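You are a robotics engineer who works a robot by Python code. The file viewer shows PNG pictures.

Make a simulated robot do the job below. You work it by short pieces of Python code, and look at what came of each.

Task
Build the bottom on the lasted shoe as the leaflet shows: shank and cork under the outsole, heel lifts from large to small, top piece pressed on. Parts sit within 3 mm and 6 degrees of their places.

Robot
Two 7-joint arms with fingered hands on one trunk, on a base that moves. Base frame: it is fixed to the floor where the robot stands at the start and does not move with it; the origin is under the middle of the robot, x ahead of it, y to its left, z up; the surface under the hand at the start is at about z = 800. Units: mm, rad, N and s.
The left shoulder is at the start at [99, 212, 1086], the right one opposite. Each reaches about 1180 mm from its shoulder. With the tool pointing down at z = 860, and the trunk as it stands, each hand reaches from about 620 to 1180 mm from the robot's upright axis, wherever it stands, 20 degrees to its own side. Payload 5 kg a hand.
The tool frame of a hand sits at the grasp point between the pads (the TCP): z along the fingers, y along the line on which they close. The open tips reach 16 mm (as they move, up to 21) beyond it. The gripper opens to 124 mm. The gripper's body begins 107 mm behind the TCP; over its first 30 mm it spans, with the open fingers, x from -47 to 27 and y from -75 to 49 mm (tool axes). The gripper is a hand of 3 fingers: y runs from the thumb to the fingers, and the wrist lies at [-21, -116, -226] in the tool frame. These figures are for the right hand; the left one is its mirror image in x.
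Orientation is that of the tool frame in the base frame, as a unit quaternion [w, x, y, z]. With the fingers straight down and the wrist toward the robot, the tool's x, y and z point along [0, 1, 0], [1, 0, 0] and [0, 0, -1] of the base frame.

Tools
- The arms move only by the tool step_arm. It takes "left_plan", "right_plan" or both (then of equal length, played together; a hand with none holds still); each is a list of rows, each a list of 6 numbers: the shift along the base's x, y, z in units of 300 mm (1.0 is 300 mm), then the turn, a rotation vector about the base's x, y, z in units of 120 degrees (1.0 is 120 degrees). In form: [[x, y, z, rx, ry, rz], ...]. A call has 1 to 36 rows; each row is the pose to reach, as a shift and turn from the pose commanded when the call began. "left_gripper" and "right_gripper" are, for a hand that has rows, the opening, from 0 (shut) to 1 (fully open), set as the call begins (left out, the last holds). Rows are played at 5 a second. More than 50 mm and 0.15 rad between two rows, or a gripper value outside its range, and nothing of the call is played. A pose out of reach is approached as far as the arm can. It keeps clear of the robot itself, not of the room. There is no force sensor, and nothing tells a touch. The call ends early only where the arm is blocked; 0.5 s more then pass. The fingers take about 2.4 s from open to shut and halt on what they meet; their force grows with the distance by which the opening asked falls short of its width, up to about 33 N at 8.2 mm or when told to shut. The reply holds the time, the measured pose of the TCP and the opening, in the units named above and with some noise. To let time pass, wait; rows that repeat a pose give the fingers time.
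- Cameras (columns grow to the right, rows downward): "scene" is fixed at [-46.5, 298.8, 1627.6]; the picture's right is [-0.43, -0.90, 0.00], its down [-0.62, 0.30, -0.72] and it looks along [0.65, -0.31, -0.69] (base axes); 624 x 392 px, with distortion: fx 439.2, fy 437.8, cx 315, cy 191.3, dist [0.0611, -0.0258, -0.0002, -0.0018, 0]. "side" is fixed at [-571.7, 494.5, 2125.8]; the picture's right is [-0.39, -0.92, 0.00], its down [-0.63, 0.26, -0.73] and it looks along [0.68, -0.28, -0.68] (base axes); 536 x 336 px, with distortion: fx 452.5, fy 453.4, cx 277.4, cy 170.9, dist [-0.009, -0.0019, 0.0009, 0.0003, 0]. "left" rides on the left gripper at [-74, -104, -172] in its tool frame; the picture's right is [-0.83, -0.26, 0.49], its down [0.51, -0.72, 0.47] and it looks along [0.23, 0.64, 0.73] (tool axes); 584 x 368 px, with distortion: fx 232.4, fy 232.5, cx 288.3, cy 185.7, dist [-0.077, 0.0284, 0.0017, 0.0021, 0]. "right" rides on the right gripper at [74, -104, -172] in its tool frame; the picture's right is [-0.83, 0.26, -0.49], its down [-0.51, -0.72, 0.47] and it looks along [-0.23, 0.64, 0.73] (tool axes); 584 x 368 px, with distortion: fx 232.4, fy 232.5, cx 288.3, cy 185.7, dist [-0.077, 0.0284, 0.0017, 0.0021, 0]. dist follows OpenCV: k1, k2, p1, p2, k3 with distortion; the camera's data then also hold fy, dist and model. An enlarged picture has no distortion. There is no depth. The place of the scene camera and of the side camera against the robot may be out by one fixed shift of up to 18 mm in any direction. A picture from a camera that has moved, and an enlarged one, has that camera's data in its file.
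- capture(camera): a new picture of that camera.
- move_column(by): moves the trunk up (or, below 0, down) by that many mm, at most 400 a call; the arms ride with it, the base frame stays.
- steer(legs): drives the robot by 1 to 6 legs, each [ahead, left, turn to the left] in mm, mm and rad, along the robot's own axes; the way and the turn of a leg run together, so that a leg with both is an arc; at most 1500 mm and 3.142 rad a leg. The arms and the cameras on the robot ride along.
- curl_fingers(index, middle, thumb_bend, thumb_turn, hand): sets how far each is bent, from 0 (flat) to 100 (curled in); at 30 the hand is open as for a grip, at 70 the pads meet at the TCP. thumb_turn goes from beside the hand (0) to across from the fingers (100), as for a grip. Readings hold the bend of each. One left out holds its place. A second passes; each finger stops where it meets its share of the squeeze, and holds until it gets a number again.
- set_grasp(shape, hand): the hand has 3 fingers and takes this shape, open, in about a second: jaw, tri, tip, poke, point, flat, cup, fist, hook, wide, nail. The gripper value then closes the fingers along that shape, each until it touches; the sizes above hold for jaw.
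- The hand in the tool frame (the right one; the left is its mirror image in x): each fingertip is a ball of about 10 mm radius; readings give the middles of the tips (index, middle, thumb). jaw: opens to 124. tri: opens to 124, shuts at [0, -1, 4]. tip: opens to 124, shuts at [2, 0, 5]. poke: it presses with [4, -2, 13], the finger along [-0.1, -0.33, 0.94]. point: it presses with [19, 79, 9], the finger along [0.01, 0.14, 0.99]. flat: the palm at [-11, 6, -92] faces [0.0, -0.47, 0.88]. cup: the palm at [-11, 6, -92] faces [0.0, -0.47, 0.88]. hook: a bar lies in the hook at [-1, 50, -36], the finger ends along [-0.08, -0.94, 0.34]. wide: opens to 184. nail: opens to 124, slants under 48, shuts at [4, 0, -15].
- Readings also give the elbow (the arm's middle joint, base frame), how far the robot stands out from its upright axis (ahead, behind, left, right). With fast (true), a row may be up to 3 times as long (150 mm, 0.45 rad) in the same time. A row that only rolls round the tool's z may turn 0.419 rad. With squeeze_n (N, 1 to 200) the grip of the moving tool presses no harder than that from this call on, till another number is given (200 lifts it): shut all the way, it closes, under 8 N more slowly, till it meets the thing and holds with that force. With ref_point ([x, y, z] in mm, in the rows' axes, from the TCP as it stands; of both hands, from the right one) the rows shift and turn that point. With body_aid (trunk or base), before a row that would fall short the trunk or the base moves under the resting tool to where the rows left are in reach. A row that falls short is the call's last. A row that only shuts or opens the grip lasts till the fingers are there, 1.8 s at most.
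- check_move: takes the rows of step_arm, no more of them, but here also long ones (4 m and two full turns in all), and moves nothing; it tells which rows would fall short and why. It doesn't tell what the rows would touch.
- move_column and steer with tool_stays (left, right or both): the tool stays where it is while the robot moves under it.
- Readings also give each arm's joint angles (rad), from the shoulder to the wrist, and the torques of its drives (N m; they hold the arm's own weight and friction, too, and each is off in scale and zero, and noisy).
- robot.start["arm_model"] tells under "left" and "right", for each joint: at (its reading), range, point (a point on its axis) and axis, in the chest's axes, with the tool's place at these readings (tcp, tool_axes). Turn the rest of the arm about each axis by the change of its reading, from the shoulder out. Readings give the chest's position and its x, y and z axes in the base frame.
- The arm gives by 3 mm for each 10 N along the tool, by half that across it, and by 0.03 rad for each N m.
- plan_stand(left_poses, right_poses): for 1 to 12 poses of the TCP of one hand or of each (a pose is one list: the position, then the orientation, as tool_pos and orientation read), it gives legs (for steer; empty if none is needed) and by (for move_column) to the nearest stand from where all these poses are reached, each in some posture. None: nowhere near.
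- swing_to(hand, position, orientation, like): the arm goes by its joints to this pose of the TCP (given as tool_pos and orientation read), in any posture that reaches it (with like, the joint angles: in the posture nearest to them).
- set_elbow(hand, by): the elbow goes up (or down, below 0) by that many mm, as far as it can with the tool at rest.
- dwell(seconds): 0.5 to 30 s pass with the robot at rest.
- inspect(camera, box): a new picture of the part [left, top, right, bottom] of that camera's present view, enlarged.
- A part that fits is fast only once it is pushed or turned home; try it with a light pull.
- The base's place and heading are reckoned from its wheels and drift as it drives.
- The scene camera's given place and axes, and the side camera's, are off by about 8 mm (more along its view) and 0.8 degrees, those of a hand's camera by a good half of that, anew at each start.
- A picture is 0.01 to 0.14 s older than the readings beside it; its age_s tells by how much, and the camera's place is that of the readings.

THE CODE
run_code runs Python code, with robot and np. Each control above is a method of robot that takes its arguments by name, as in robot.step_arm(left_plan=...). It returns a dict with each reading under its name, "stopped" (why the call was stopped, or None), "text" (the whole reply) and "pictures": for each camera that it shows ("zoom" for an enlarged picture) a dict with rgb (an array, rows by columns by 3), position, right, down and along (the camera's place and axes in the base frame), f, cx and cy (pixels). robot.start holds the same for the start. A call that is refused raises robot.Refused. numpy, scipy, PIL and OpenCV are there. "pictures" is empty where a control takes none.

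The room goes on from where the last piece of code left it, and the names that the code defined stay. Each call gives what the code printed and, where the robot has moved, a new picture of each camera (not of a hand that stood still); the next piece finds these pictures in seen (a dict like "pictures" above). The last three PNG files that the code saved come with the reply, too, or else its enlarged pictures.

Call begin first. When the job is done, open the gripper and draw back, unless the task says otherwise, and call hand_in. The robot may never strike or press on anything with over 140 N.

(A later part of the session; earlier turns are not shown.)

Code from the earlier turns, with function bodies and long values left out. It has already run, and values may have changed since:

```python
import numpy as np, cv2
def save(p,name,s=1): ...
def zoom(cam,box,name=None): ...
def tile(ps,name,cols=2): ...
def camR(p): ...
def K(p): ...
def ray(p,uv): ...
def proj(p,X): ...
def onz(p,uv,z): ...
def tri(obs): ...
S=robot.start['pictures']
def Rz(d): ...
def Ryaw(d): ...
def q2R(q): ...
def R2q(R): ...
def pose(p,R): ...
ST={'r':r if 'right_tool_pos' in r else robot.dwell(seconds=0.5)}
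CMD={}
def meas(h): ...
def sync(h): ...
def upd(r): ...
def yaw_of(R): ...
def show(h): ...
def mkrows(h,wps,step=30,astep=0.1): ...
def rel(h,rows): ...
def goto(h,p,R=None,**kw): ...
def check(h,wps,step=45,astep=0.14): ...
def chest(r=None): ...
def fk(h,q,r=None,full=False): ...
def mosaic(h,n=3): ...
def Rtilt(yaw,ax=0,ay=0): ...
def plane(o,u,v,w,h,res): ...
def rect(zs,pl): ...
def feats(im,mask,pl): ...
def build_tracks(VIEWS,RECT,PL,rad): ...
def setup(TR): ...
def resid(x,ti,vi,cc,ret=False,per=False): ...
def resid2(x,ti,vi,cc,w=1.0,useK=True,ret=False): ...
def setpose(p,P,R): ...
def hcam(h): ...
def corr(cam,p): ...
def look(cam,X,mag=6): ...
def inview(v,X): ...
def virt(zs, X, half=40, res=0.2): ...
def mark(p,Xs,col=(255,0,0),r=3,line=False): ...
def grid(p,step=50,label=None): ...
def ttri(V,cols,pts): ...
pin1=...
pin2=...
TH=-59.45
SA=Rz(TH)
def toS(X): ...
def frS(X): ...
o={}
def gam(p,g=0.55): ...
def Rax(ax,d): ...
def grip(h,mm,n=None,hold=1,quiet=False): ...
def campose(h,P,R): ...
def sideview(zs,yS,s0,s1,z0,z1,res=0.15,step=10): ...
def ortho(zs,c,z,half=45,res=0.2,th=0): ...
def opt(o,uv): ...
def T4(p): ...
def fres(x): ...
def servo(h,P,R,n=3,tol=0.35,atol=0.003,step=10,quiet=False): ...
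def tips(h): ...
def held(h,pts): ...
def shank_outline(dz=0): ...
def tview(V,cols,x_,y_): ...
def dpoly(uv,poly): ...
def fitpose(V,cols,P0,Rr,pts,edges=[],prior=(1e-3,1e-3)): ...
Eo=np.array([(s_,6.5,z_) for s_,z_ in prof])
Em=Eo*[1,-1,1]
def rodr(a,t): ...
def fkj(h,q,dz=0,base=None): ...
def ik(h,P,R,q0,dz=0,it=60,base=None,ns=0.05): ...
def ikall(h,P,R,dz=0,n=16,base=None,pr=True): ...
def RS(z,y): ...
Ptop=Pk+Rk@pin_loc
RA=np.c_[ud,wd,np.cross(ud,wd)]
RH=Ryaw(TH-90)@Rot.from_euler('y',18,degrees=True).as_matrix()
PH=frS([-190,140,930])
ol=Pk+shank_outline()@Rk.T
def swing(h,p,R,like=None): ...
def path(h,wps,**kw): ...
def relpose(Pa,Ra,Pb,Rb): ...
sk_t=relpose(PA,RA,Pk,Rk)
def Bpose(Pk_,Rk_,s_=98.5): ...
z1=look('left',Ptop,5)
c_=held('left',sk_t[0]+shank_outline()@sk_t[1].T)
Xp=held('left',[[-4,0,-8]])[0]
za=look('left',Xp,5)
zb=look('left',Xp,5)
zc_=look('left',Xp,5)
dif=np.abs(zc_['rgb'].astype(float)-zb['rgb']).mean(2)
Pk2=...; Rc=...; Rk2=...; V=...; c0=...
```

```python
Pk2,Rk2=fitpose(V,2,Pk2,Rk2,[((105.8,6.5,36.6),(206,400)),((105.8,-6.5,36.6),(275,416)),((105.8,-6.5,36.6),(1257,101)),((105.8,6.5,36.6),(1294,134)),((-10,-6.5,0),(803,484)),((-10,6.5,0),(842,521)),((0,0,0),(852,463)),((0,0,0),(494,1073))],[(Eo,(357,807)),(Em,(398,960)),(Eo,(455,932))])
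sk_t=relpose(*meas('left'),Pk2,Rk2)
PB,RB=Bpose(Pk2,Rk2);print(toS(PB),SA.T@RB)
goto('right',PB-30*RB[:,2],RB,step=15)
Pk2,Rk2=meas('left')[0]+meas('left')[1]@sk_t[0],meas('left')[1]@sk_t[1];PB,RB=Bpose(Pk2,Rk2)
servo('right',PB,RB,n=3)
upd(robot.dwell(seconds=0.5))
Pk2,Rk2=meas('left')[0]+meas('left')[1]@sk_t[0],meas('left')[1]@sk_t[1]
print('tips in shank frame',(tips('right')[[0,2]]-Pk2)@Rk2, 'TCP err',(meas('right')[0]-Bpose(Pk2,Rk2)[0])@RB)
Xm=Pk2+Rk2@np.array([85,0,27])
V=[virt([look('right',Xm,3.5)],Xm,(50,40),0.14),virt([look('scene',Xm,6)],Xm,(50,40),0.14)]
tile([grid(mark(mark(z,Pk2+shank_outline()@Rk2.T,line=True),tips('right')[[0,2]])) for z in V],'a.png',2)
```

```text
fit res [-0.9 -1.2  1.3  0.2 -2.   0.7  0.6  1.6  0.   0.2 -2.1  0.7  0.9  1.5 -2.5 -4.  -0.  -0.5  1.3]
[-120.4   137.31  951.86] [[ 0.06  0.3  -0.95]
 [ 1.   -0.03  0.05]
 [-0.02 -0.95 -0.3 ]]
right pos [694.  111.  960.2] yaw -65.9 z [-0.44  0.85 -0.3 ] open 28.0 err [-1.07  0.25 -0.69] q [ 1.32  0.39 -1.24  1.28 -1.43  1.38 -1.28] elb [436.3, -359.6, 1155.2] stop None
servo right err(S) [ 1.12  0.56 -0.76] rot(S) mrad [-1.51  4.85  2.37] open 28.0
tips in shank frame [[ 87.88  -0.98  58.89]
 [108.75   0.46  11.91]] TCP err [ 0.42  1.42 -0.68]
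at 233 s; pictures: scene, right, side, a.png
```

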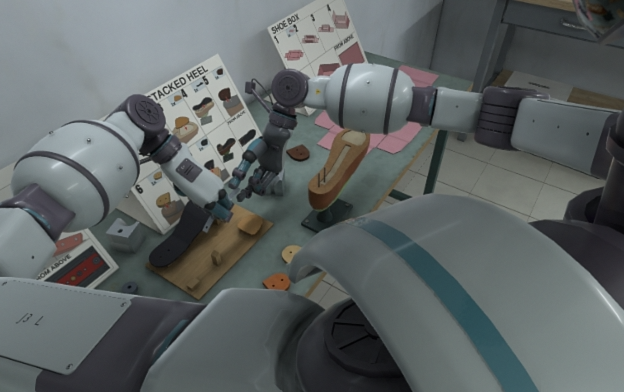

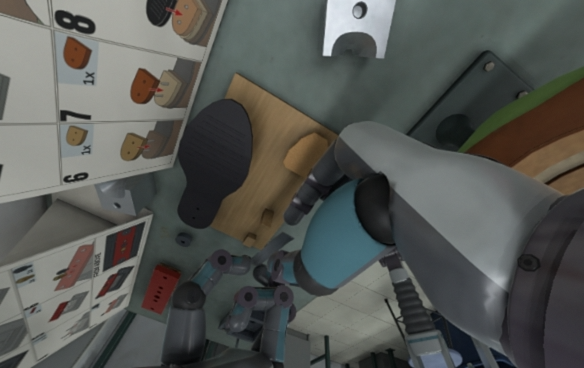

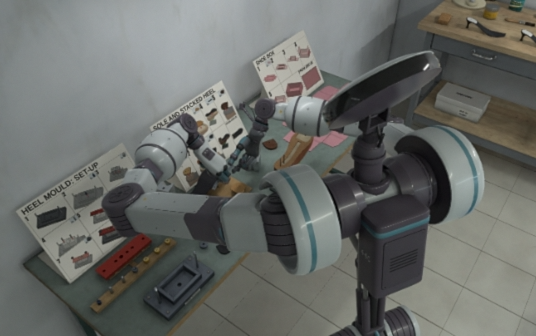

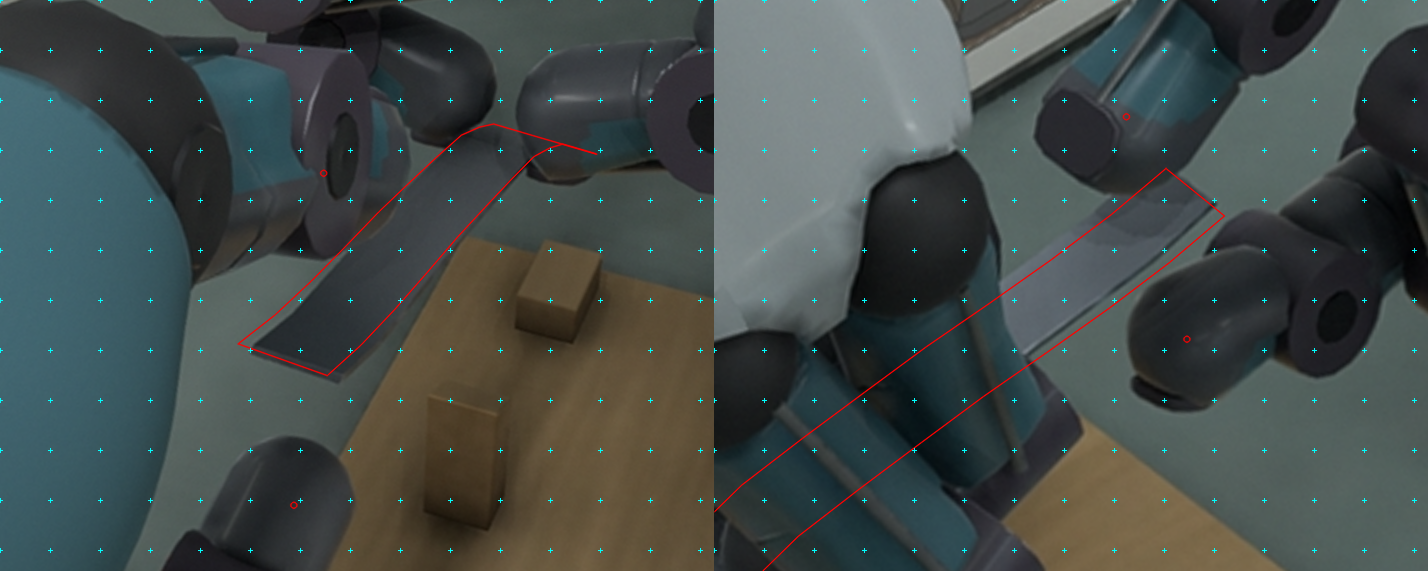

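```python
Pk3,Rk3=fitpose(V,2,Pk2,Rk2,[((105.8,6.5,36.6),(252,346)),((105.8,-6.5,36.6),(341,373)),((105.8,6.5,36.6),(1215,201))],[(Eo,(1030,349)),(Em,(1005,279)),(Em,(460,240))],prior=(0.05,2))
print((Pk3+Rk3@[98.5,0,34]-Pk2-Rk2@[98.5,0,34])@RB)
PB,_=Bpose(Pk3,Rk3)
print('err before',(meas('right')[0]-PB)@RB)
servo('right',PB,RB,n=3,atol=0.02)
grip('right',12,n=200)
upd(robot.dwell(seconds=0.5))
V=[virt([look('right',Xm,3.5)],Xm,(50,40),0.14),virt([look('scene',Xm,6)],Xm,(50,40),0.14)]
tile([grid(mark(mark(z,Pk3+shank_outline()@Rk3.T,line=True),tips('right')[[0,2]])) for z in V],'a.png',2)
print('tips in shank frame',(tips('right')[[0,2]]-Pk3)@Rk3)
```

```text
fit res [-1.5 -2.2  0.3  1.8  0.7  1.6 -0.   2.1  1.1]
[ 1.9  -0.84 -0.32]
err before [-1.55  2.27 -0.35]
servo right err(S) [ 0.74 -0.95 -0.03] rot(S) mrad [-0.22  6.1  -3.35] open 28.0
opening 12.7 tips [[3.2, 15.3, 5.3], [-12.9, -4.6, -56.3], [0.0, -16.5, 3.1]] bend [65.0, 93.0, 66.0, 100.0] None
tips in shank frame [[ 92.29  -1.55  48.81]
 [105.46   1.55  19.77]]
at 237 s; pictures: scene, right, side, a.png
```

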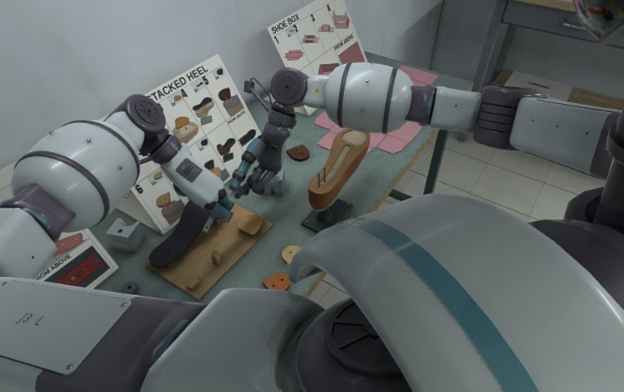

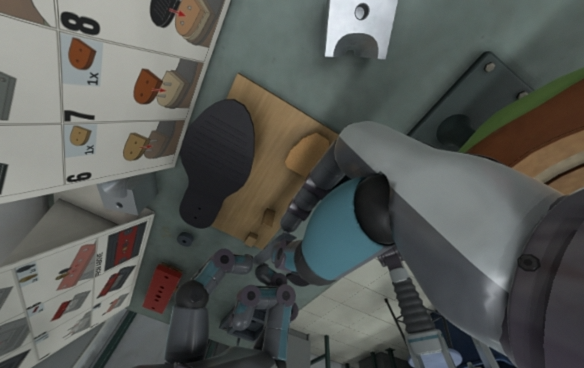

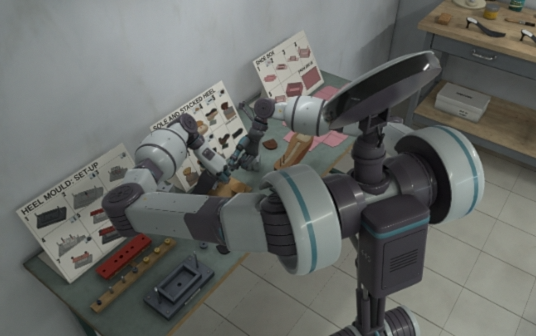

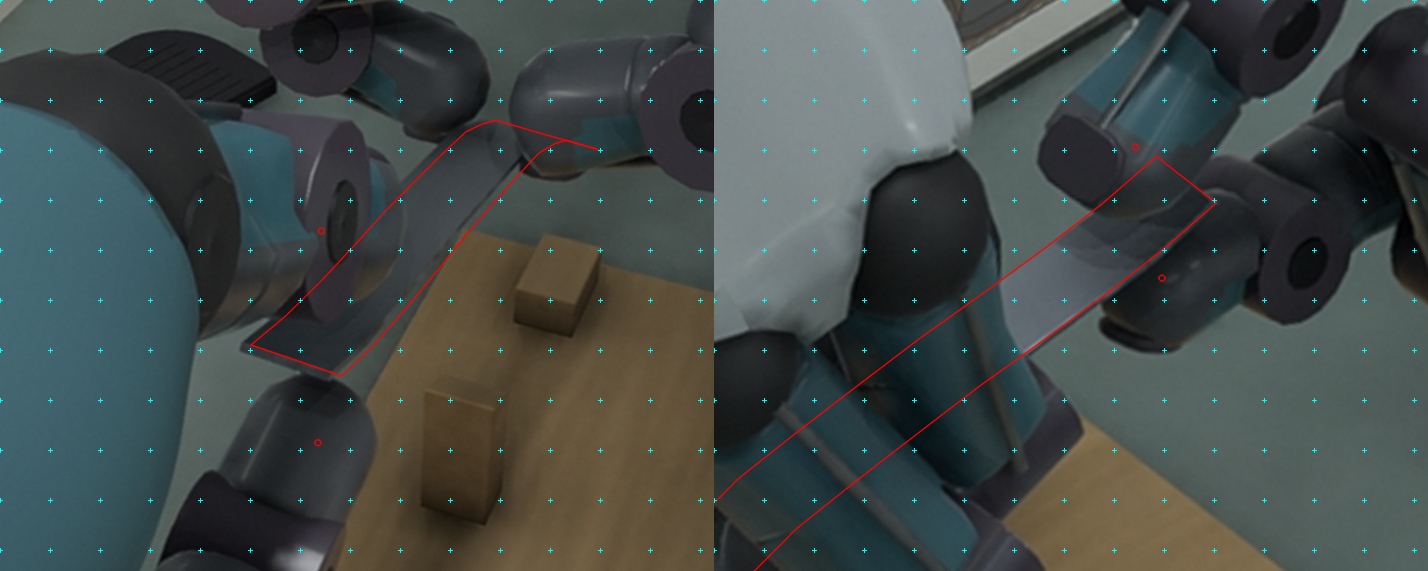

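```python
goto('right',CMD['right'][0]-0.8*RB[:,0],hold=1)
grip('right',0,n=12); upd(robot.dwell(seconds=0.5))
print(ST['r']['right_opening'],ST['r']['right_fingertips'],ST['r']['left_opening'])
V=[virt([look('right',Xm,3.5)],Xm,(50,40),0.14),virt([look('scene',Xm,6)],Xm,(50,40),0.14)]
tile([grid(mark(mark(z,Pk3+shank_outline()@Rk3.T,line=True),tips('right')[[0,2]])) for z in V],'a.png',2)
```

```text
right pos [682.4 139.4 953. ] yaw -66.2 z [-0.43  0.85 -0.29] open 12.7 err [-1.04  2.52 -0.57] q [ 1.31  0.36 -1.25  1.3  -1.45  1.35 -1.24] elb [439.5, -348.0, 1150.6] stop None
opening 1.6 tips [[3.0, 8.7, 4.6], [-13.0, -4.0, -58.9], [-0.1, -10.1, 3.0]] bend [70.0, 94.0, 69.0, 100.0] None
1.2 [[3.4, 8.0, 5.1], [-13.5, -4.9, -65.8], [-0.5, -8.6, 2.7]] 3.5
at 239 s; pictures: scene, right, side, a.png
```

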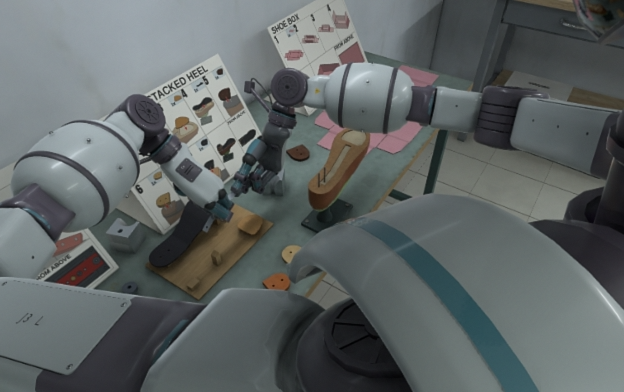

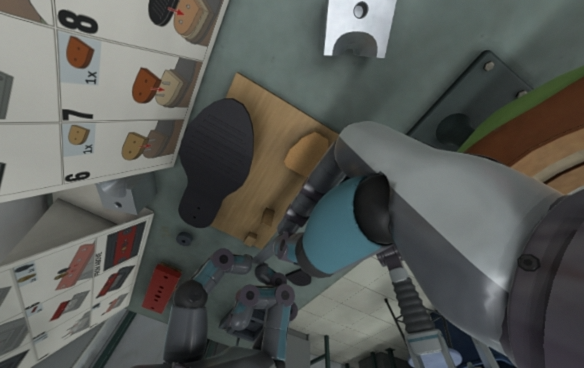

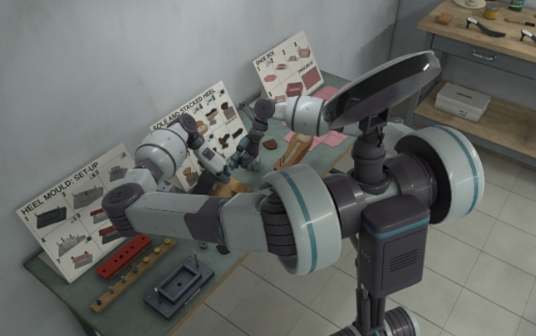

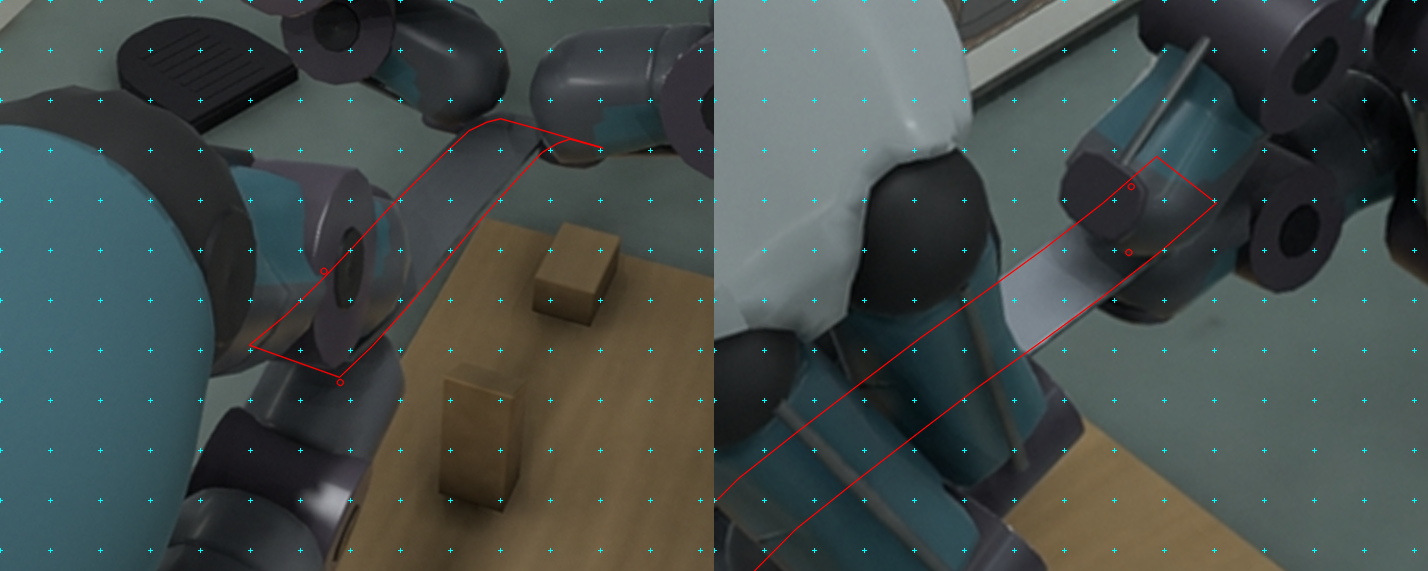

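```python
grip('left',24,n=200); upd(robot.dwell(seconds=1))
print(ST['r']['right_opening'],ST['r']['right_fingertips'])
c0,Rc=CMD['left']
path('left',[(c0-40*Rc[:,2],Rc),(c0+SA@[-90,10,80],Rc)],step=15)
upd(robot.dwell(seconds=1));print(ST['r']['right_opening'],ST['r']['right_fingertips'])
Xm=Pk3+Rk3@np.array([50,0,12])
V=[virt([look('right',Xm,3.5)],Xm,(70,55),0.2),virt([look('scene',Xm,6)],Xm,(70,55),0.2),virt([look('side',Xm,6)],Xm,(70,55),0.2)]
tile([grid(mark(z,Pk3+shank_outline()@Rk3.T,line=True)) for z in V],'a.png',2)
```

```text
opening 25.4 tips [[-5.1, 22.8, -14.4], [13.3, -5.4, -56.4], [-2.9, -22.5, -16.4]] bend [72.0, 93.0, 50.0, 100.0] None
0.5 [[3.9, 7.7, 5.2], [-12.4, -3.9, -71.0], [-0.5, -8.6, 2.7]]
left pos [ 612.8  281.  1010.7] yaw -149.5 z [ 0.16 -0.27 -0.95] open 25.4 err [1.04 0.92 0.7 ] q [ 1.37  0.99 -1.23  1.6   2.05 -1.61 -2.14] elb [296.9, 592.5, 1243.8] stop None
0.6 [[3.9, 7.7, 5.2], [-12.4, -3.9, -71.0], [1.5, -9.6, 3.6]]
at 245 s; pictures: scene, left, side, a.png
```

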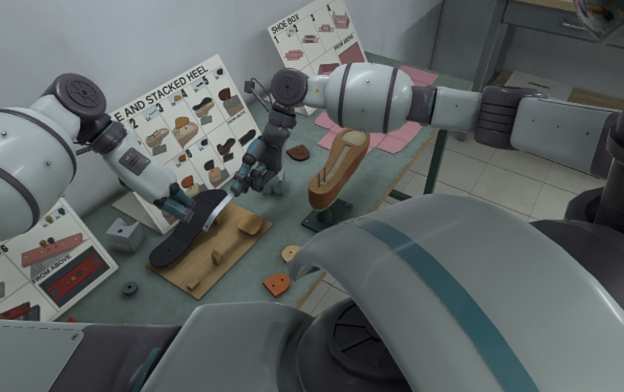

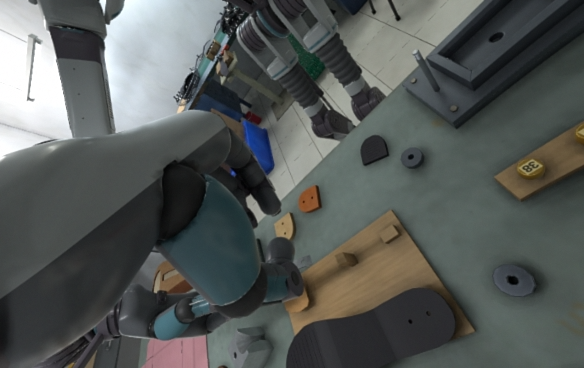

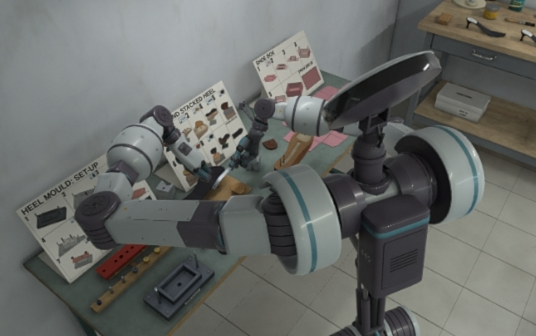

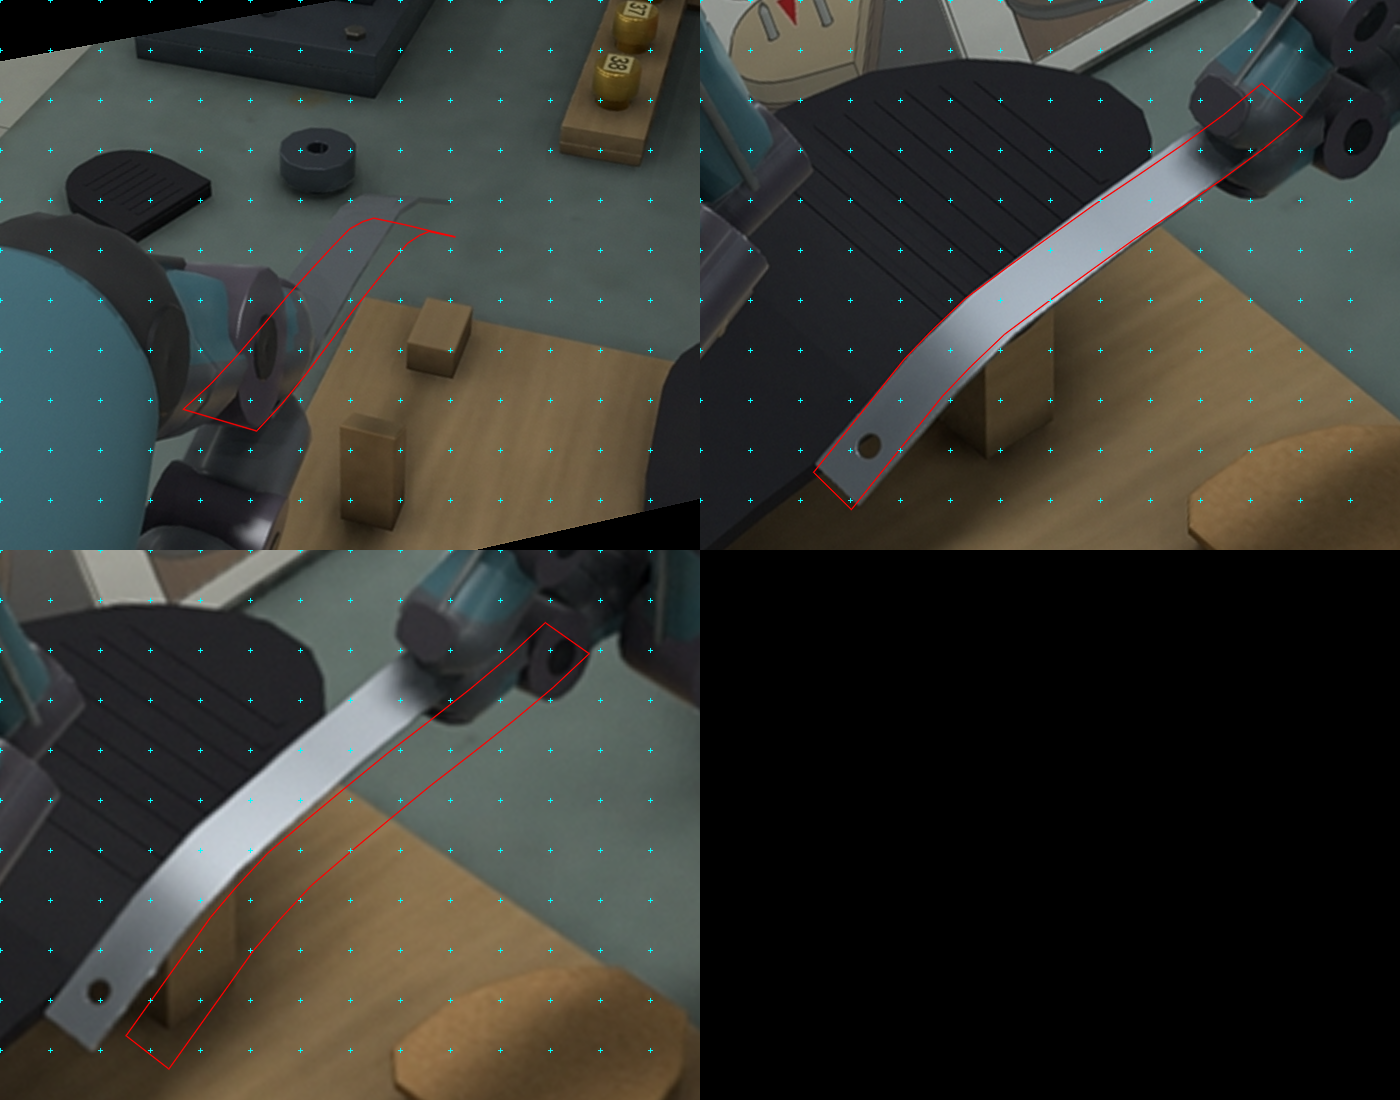

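```python
za=look('scene',Xm,6)
c0,Rc=CMD['left']
wl=[(frS([-380,130,1100]),Ryaw(-100)),([520,420,1100],Ryaw(-50))]
c=check('left',wl)
if 'every row' in c['text']: path('left',wl)
upd(robot.dwell(seconds=2));zb=look('scene',Xm,6)
tile([grid(za),grid(zb)],'a.png',2)
print(ST['r']['right_opening'],ST['r']['right_fingertips'])
def Rfin(a): return RS([-np.cos(np.radians(a)),0,-np.sin(np.radians(a))],[0,0,1])
Pf=frS([-60,140,1050])
wflip=[(Pf,Ryaw(TH)),(Pf,Ryaw(TH-90)),(Pf,Ryaw(TH-180)),(frS([20,120,1060]),Rfin(34)),(frS([122,0,1060]),Rfin(34)),(frS([122,0,997]),Rfin(34))]
def simpath(h,wps,dz=0,q0=None,pr=True):
    q=np.array(ST['r'][h+'_joint angles'] if q0 is None else q0);keep=CMD[h]
    for p_,R_ in wps:
        worst=9;we=0
        for a_,b_ in mkrows(h,[(p_,R_)],40,0.2):
            q,e_,m_,ps=ik(h,a_,b_,q,dz,12);worst=min(worst,m_);we=max(we,e_)
        CMD[h]=(np.array(p_,float),R_ if R_ is not None else CMD[h][1])
        if pr: print('  ',q,'margin %.2f err %.3f'%(worst,we),'elbS',np.round(toS(ps[3])),'wrS',np.round(toS(ps[5])))
    CMD[h]=keep;return q
simpath('right',wflip);print();simpath('right',wflip,dz=-170)
```

```text
every row is in reach
left fingertips at the last pose, as now bent (base frame): [[532.0, 400.0, 1114.0], [528.0, 431.0, 1157.0], [504.0, 436.0, 1117.0]]
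left pos [ 521.   419.7 1100.3] yaw -50.1 z [-0.01 -0.01 -1.  ] open 25.4 err [ 1.  -0.3  0.3] q [ 1.38  1.59 -1.22  2.05  1.85 -0.93 -0.52] elb [54.8, 691.6, 1357.0] stop None
0.9 [[3.9, 9.6, 5.9], [-12.4, -3.9, -71.0], [-0.1, -9.0, 2.9]]
   [ 1.99  0.08 -2.    1.49 -1.77  1.67 -0.72] margin 0.34 err 0.000 elbS [  91. -198. 1433.] wrS [-176.  119. 1275.]
   [ 1.91 -0.09 -2.07  0.86 -0.94  1.89  0.32] margin 0.12 err 0.000 elbS [  23. -159. 1391.] wrS [ -81.  256. 1275.]
   [ 1.81  0.31 -1.77  1.21 -0.85  1.21  1.76] margin 0.14 err 0.000 elbS [ 178. -258. 1352.] wrS [  56.  161. 1276.]
   [ 1.44  0.28 -1.39  0.62 -0.25  1.77  1.35] margin 0.24 err 0.000 elbS [ 156. -272. 1199.] wrS [ 272.  141. 1090.]
   [ 1.43  0.59 -1.45  0.9  -0.19  1.79  1.32] margin 0.21 err 0.000 elbS [ 247. -387. 1208.] wrS [ 374.   21. 1090.]
   [ 1.38  0.52 -1.5   0.76 -0.2   1.85  1.22] margin 0.16 err 0.000 elbS [ 225. -366. 1183.] wrS [ 374.   21. 1027.]

   [ 2.27  0.08 -2.    1.48 -1.53  1.7  -0.84] margin 0.31 err 0.000 elbS [  70. -232. 1389.] wrS [-176.  119. 1275.]
   [ 2.16 -0.11 -2.15  0.86 -0.71  2.01  0.28] margin 0.00 err 0.007 elbS [   3. -175. 1333.] wrS [ -81.  256. 1276.]
   [ 2.05  0.3  -1.82  1.21 -0.65  1.32  1.8 ] margin 0.01 err 0.000 elbS [ 169. -267. 1294.] wrS [  56.  161. 1276.]
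   [ 1.62  0.4  -1.42  0.88 -0.12  1.64  1.54] margin 0.37 err 0.000 elbS [ 207. -296. 1112.] wrS [ 272.  141. 1090.]
   [ 1.6   0.69 -1.41  1.09 -0.1   1.71  1.54] margin 0.30 err 0.000 elbS [ 279. -411. 1113.] wrS [ 374.   21. 1090.]
   [ 1.54  0.66 -1.44  1.05 -0.13  1.73  1.45] margin 0.28 err 0.000 elbS [ 271. -406. 1087.] wrS [ 374.   21. 1027.]
at 251 s; pictures: scene, left, side, a.png
```

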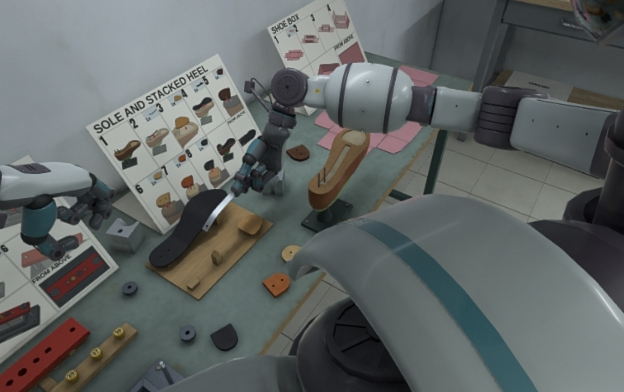

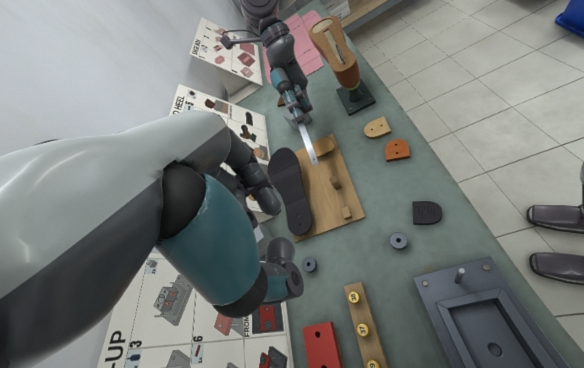

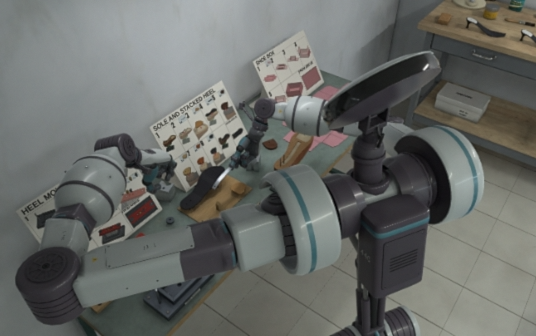

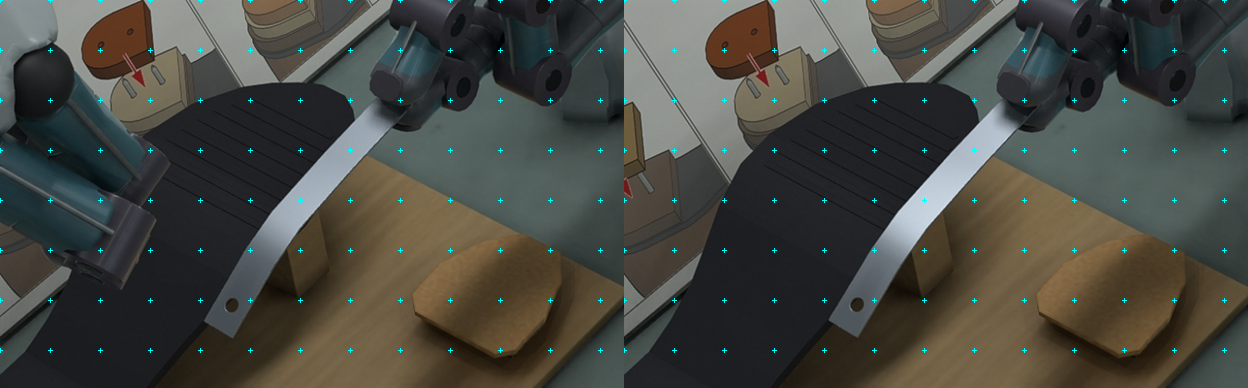

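```python
Pf=frS([-110,85,1030])
wflip=[(Pf,Ryaw(TH)),(Pf,Ryaw(TH-90)),(Pf,Ryaw(TH-180)),(frS([-30,110,1050]),Rfin(34))]
simpath('right',wflip)
c=check('right',wflip)
if 'every row' in c['text']:
    for w_ in wflip:
        if not path('right',[w_],step=15,astep=0.08): break
        if ST['r']['right_opening']<0.3: print('opening low',ST['r']['right_opening'])
    upd(robot.dwell(seconds=1));print(ST['r']['right_fingertips'])
    Xm=held('right',[[0,0,55]])[0]
    V=[virt([look('right',Xm,3.5)],Xm,(70,55),0.2),virt([look('scene',Xm,6)],Xm,(70,55),0.2),virt([look('left',Xm,6)],Xm,(70,55),0.2)]
    tile([grid(z) for z in V],'a.png',2)
```

```text
[ 2.    0.06 -2.02  1.65 -1.73  1.67 -0.55] margin 0.33 err 0.000 elbS [  83. -195. 1439.] wrS [-226.   64. 1255.]
   [ 1.93 -0.01 -2.04  1.15 -0.92  1.77  0.51] margin 0.22 err 0.000 elbS [  54. -174. 1402.] wrS [-131.  201. 1256.]
   [ 1.79  0.38 -1.78  1.46 -0.93  1.08  1.9 ] margin 0.27 err 0.000 elbS [ 201. -281. 1345.] wrS [   6.  106. 1255.]
   [ 1.39  0.34 -1.35  0.84 -0.29  1.62  1.37] margin 0.39 err 0.000 elbS [ 171. -298. 1179.] wrS [ 222.  131. 1080.]
every row is in reach
right fingertips at the last pose, as now bent (base frame): [[696.0, 50.0, 1054.0], [746.0, -1.0, 1087.0], [705.0, 42.0, 1040.0]]
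right pos [ 640.4  101.5 1030. ] yaw -59.5 z [ 0.  0. -1.] open 0.9 err [-1.79  0.86  0.  ] q [ 1.85  0.12 -1.86  1.65 -1.88  1.83 -0.58] elb [505.3, -234.2, 1374.7] stop None
right pos [ 640.6  100.8 1028.6] yaw -149.6 z [ 0.01  0.01 -1.  ] open 0.9 err [-1.59  0.16 -1.4 ] q [ 1.86  0.02 -1.93  1.16 -1.02  1.82  0.56] elb [501.7, -184.0, 1377.3] stop None
right pos [ 640.3  100.3 1028.7] yaw 120.7 z [ 0.   -0.01 -1.  ] open 0.8 err [-1.89 -0.34 -1.3 ] q [ 1.89  0.34 -1.93  1.46 -0.78  1.    1.82] elb [483.1, -342.7, 1385.7] stop None
right pos [ 703.7   44.4 1048.9] yaw 120.7 z [-0.42  0.71 -0.56] open 0.8 err [-0.68 -0.05 -1.1 ] q [ 1.44  0.34 -1.49  0.83 -0.18  1.61  1.32] elb [460.1, -336.5, 1201.4] stop None
[[4.2, 7.6, 5.3], [-12.4, -3.9, -71.0], [0.4, -9.1, 4.4]]
at 267 s; pictures: scene, right, side, a.png
```

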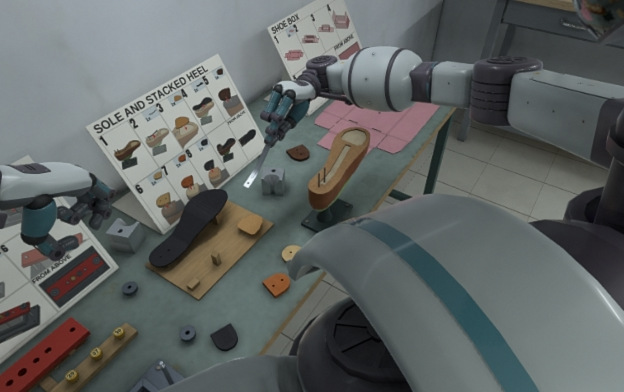

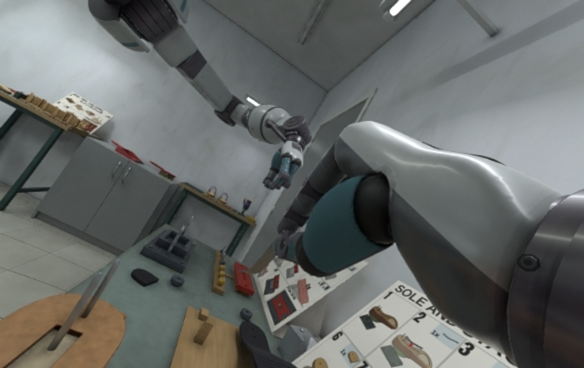

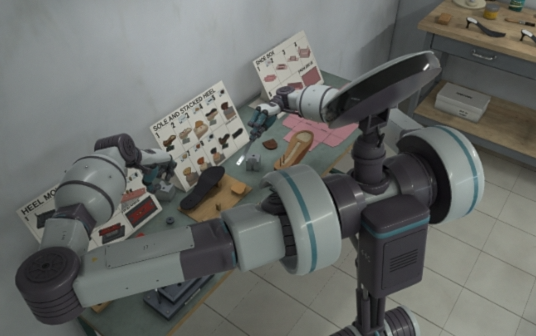

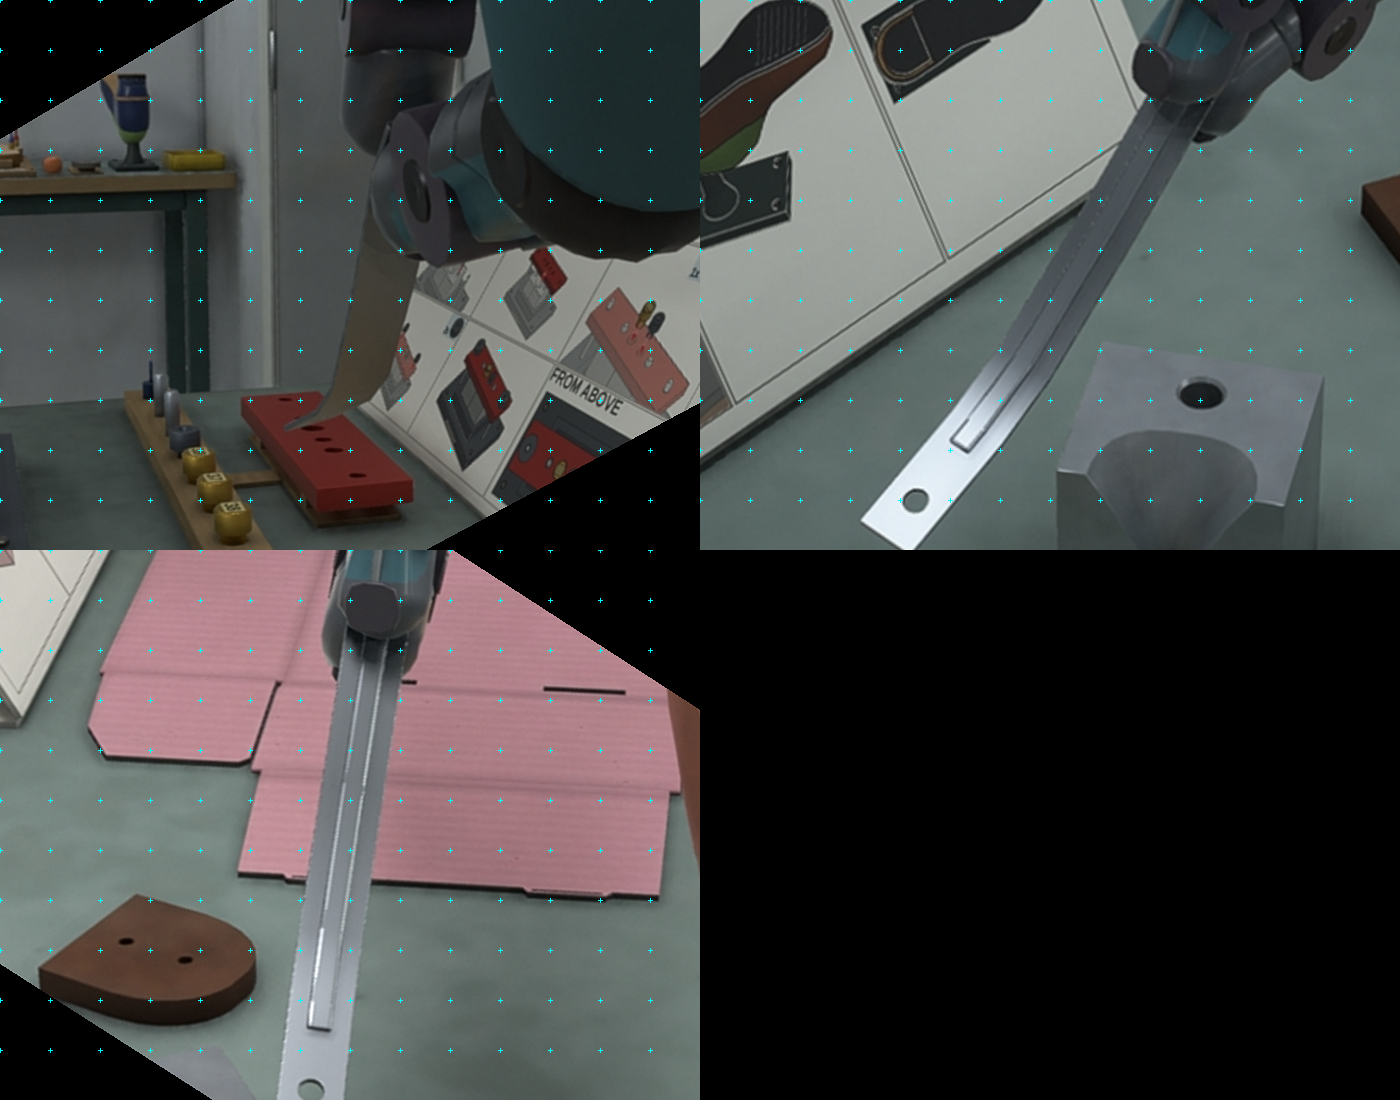

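```python
c=check('right',[(frS([122,0,1060]),Rfin(34))])
if 'every row' in c['text']: goto('right',frS([122,0,1060]),Rfin(34),step=15)
OB2=(frS([0,205,1000]),Rtilt(TH-25,-20,0))
cp=campose('left',*OB2);print(toS(cp['position']),proj(cp,[pin1,pin2,frS([130,0,975]),frS([24,0,935]),frS([122,0,1060])]))
wl=[(frS([-200,200,1080]),Rtilt(TH-15,-10,0)),OB2]
simpath('left',wl)
c=check('left',wl)
if 'every row' in c['text']: path('left',wl)
upd(robot.dwell(seconds=1))
Xm=held('right',[[0,0,65]])[0]
def views3(Xm,half=(70,55),res=0.2,cams=('left','scene','right')):
    out=[]
    for cam in cams:
        p=corr(cam,S[cam]);L=np.linalg.norm(Xm-p['position']);cs=((Xm-p['position'])/L)@p['along']
        hw=max(half) if not np.isscalar(half) else half
        mag=float(np.clip(p['rgb'].shape[0]/(2.2*hw/L*p['f']/cs**1.5),1.2,6))
        out.append(virt([look(cam,Xm,mag)],Xm,half,res))
    return out
V=views3(Xm)
tile([grid(mark(z,[pin1,pin2])) for z in V],'a.png',2)
```

```text
every row is in reach
right fingertips at the last pose, as now bent (base frame): [[678.0, -137.0, 1063.0], [728.0, -188.0, 1097.0], [688.0, -144.0, 1050.0]]
right pos [ 686.9 -142.5 1059.4] yaw 120.6 z [-0.42  0.71 -0.56] open 0.8 err [-0.01 -0.14 -0.6 ] q [ 1.44  0.59 -1.48  0.89 -0.18  1.79  1.31] elb [420.3, -448.2, 1212.7] stop None
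[-168.32  202.05 1121.12] [[427.47 106.88]
 [408.27 107.48]
 [350.85 113.01]
 [419.75 138.51]
 [327.69  62.08]]
   [ 1.35  1.01 -1.1   1.65  1.93 -1.07 -0.85] margin 0.50 err 0.000 elbS [-720.   31. 1248.] wrS [-342.  260. 1282.]
   [ 1.24  0.54 -0.95  1.19  1.9  -1.15 -1.15] margin 0.85 err 0.000 elbS [-517.   43. 1151.] wrS [-159.  303. 1172.]
every row is in reach
left fingertips at the last pose, as now bent (base frame): [[800.0, 50.0, 1021.0], [813.0, 91.0, 1052.0], [796.0, 94.0, 1008.0]]
left pos [801.   67.8 999. ] yaw -84.9 z [ 0.03 -0.34 -0.94] open 25.4 err [-0.44  0.9  -1.  ] q [ 1.36  0.59 -1.19  1.18  2.1  -1.05 -1.22] elb [409.0, 447.8, 1195.2] stop None
at 276 s; pictures: scene, right, left, side, a.png
```

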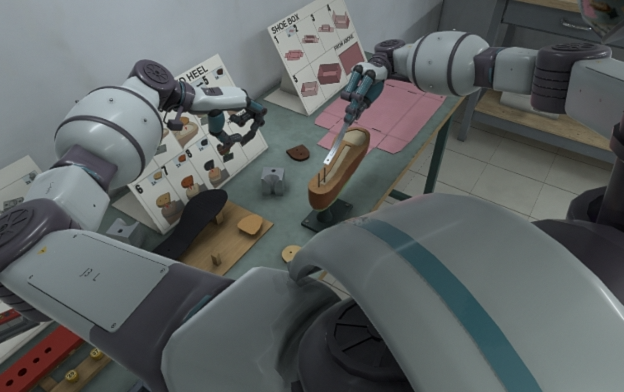

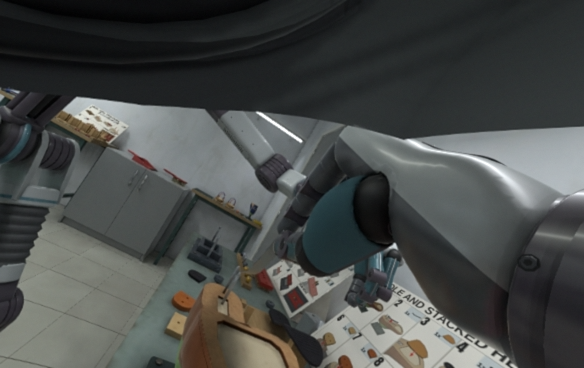

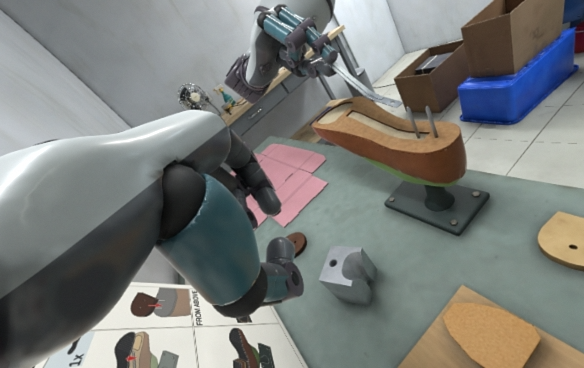

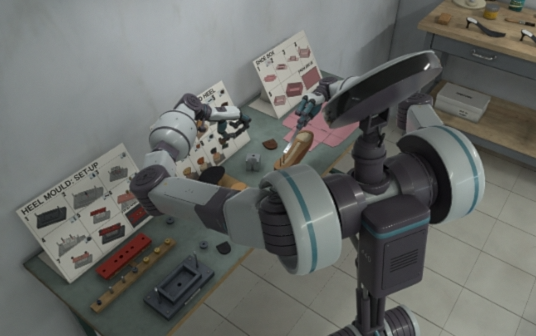

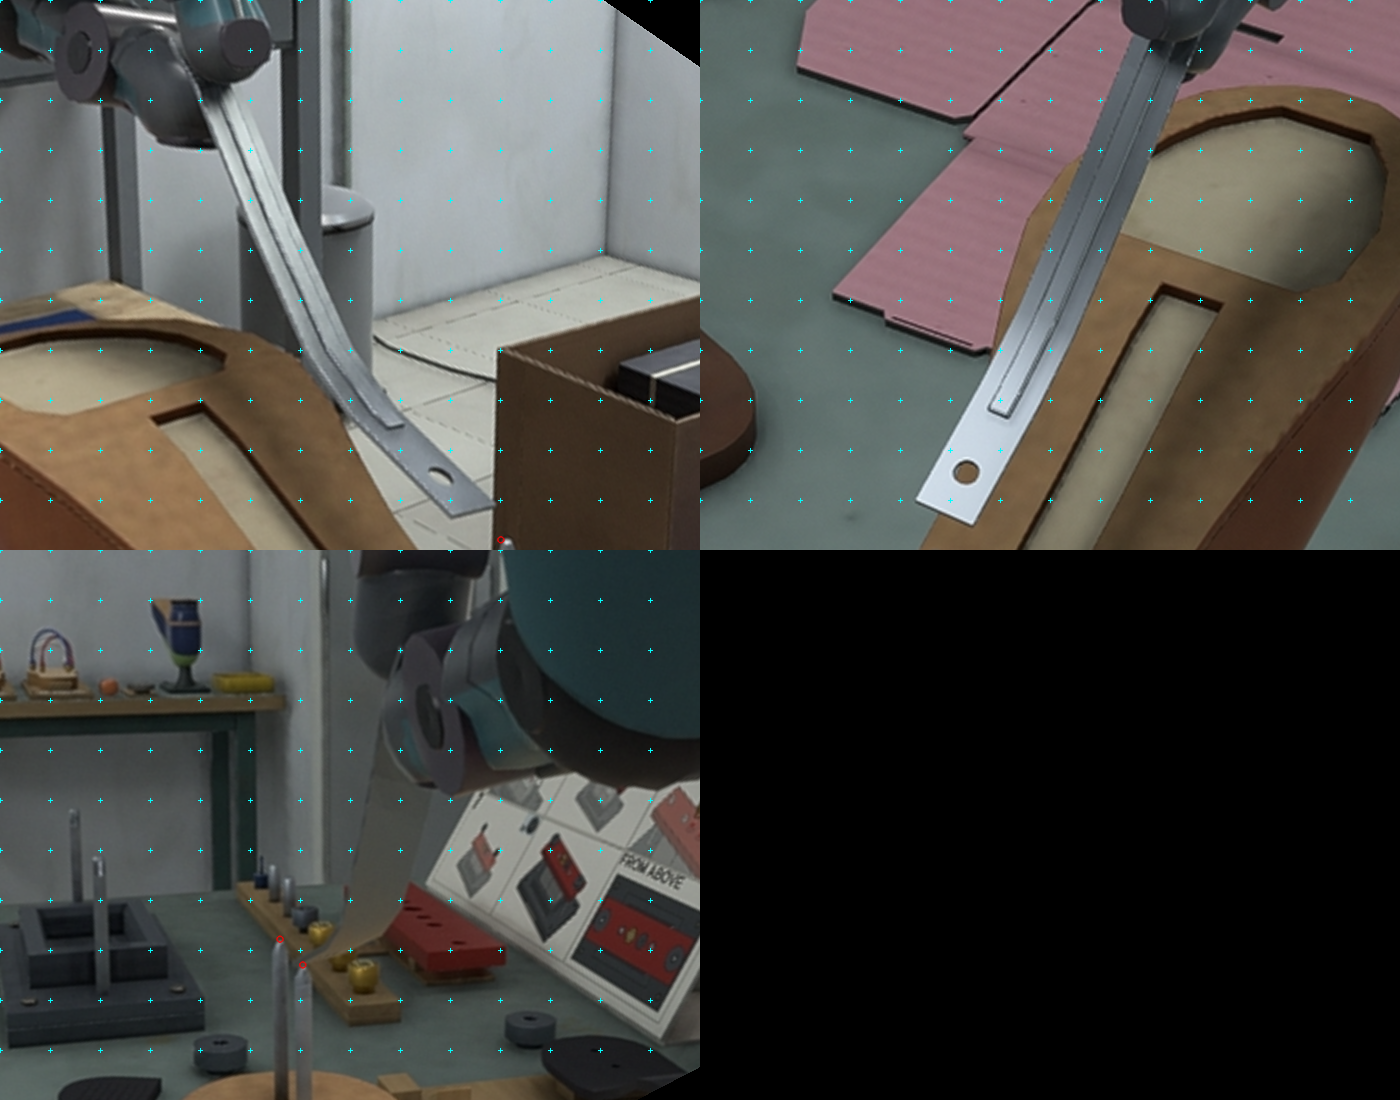

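```python
goto('right',CMD['right'][0]+[0,0,12])
r=upd(robot.move_column(by=-150,tool_stays='both'));print(r['stopped'],r['chest position']);sync('left');sync('right');show('left');show('right')
goto('right',frS([122,0,1062]),Rfin(34),step=10)
upd(robot.dwell(seconds=1))
Xm=frS([60,0,1005])
V=views3(Xm,(75,70),0.18,('left','scene'))
GF=[o['gfl'][0],o['gfr'][0]]
tile([grid(mark(z,[pin1,pin2]+GF)) for z in V],'a.png',2)
```

```text
right pos [ 686.6 -142.7 1072. ] yaw 120.8 z [-0.42  0.71 -0.57] open 0.8 err [-0.31 -0.34  0.  ] q [ 1.45  0.59 -1.5   0.91 -0.16  1.78  1.31] elb [418.8, -449.1, 1220.6] stop None
None [64.3, -0.1, 1203.9]
left pos [801.5  68.  999.5] yaw -85.0 z [ 0.04 -0.34 -0.94] open 25.4 err [0. 0. 0.] q [ 1.78  0.72 -1.11  1.48  2.04 -1.09 -0.91] elb [449.6, 498.8, 1087.0] stop None
right pos [ 686.4 -142.4 1072.8] yaw 120.8 z [-0.42  0.71 -0.56] open 0.8 err [0. 0. 0.] q [ 1.86  0.8  -1.36  1.32 -0.13  1.6   1.56] elb [429.7, -530.7, 1111.2] stop None
right pos [ 686.9 -141.6 1060.5] yaw 120.9 z [-0.42  0.71 -0.56] open 0.8 err [-0.01  0.76 -1.5 ] q [ 1.84  0.8  -1.36  1.32 -0.13  1.6   1.55] elb [429.4, -531.1, 1108.6] stop None
at 281 s; pictures: scene, side, a.png
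```

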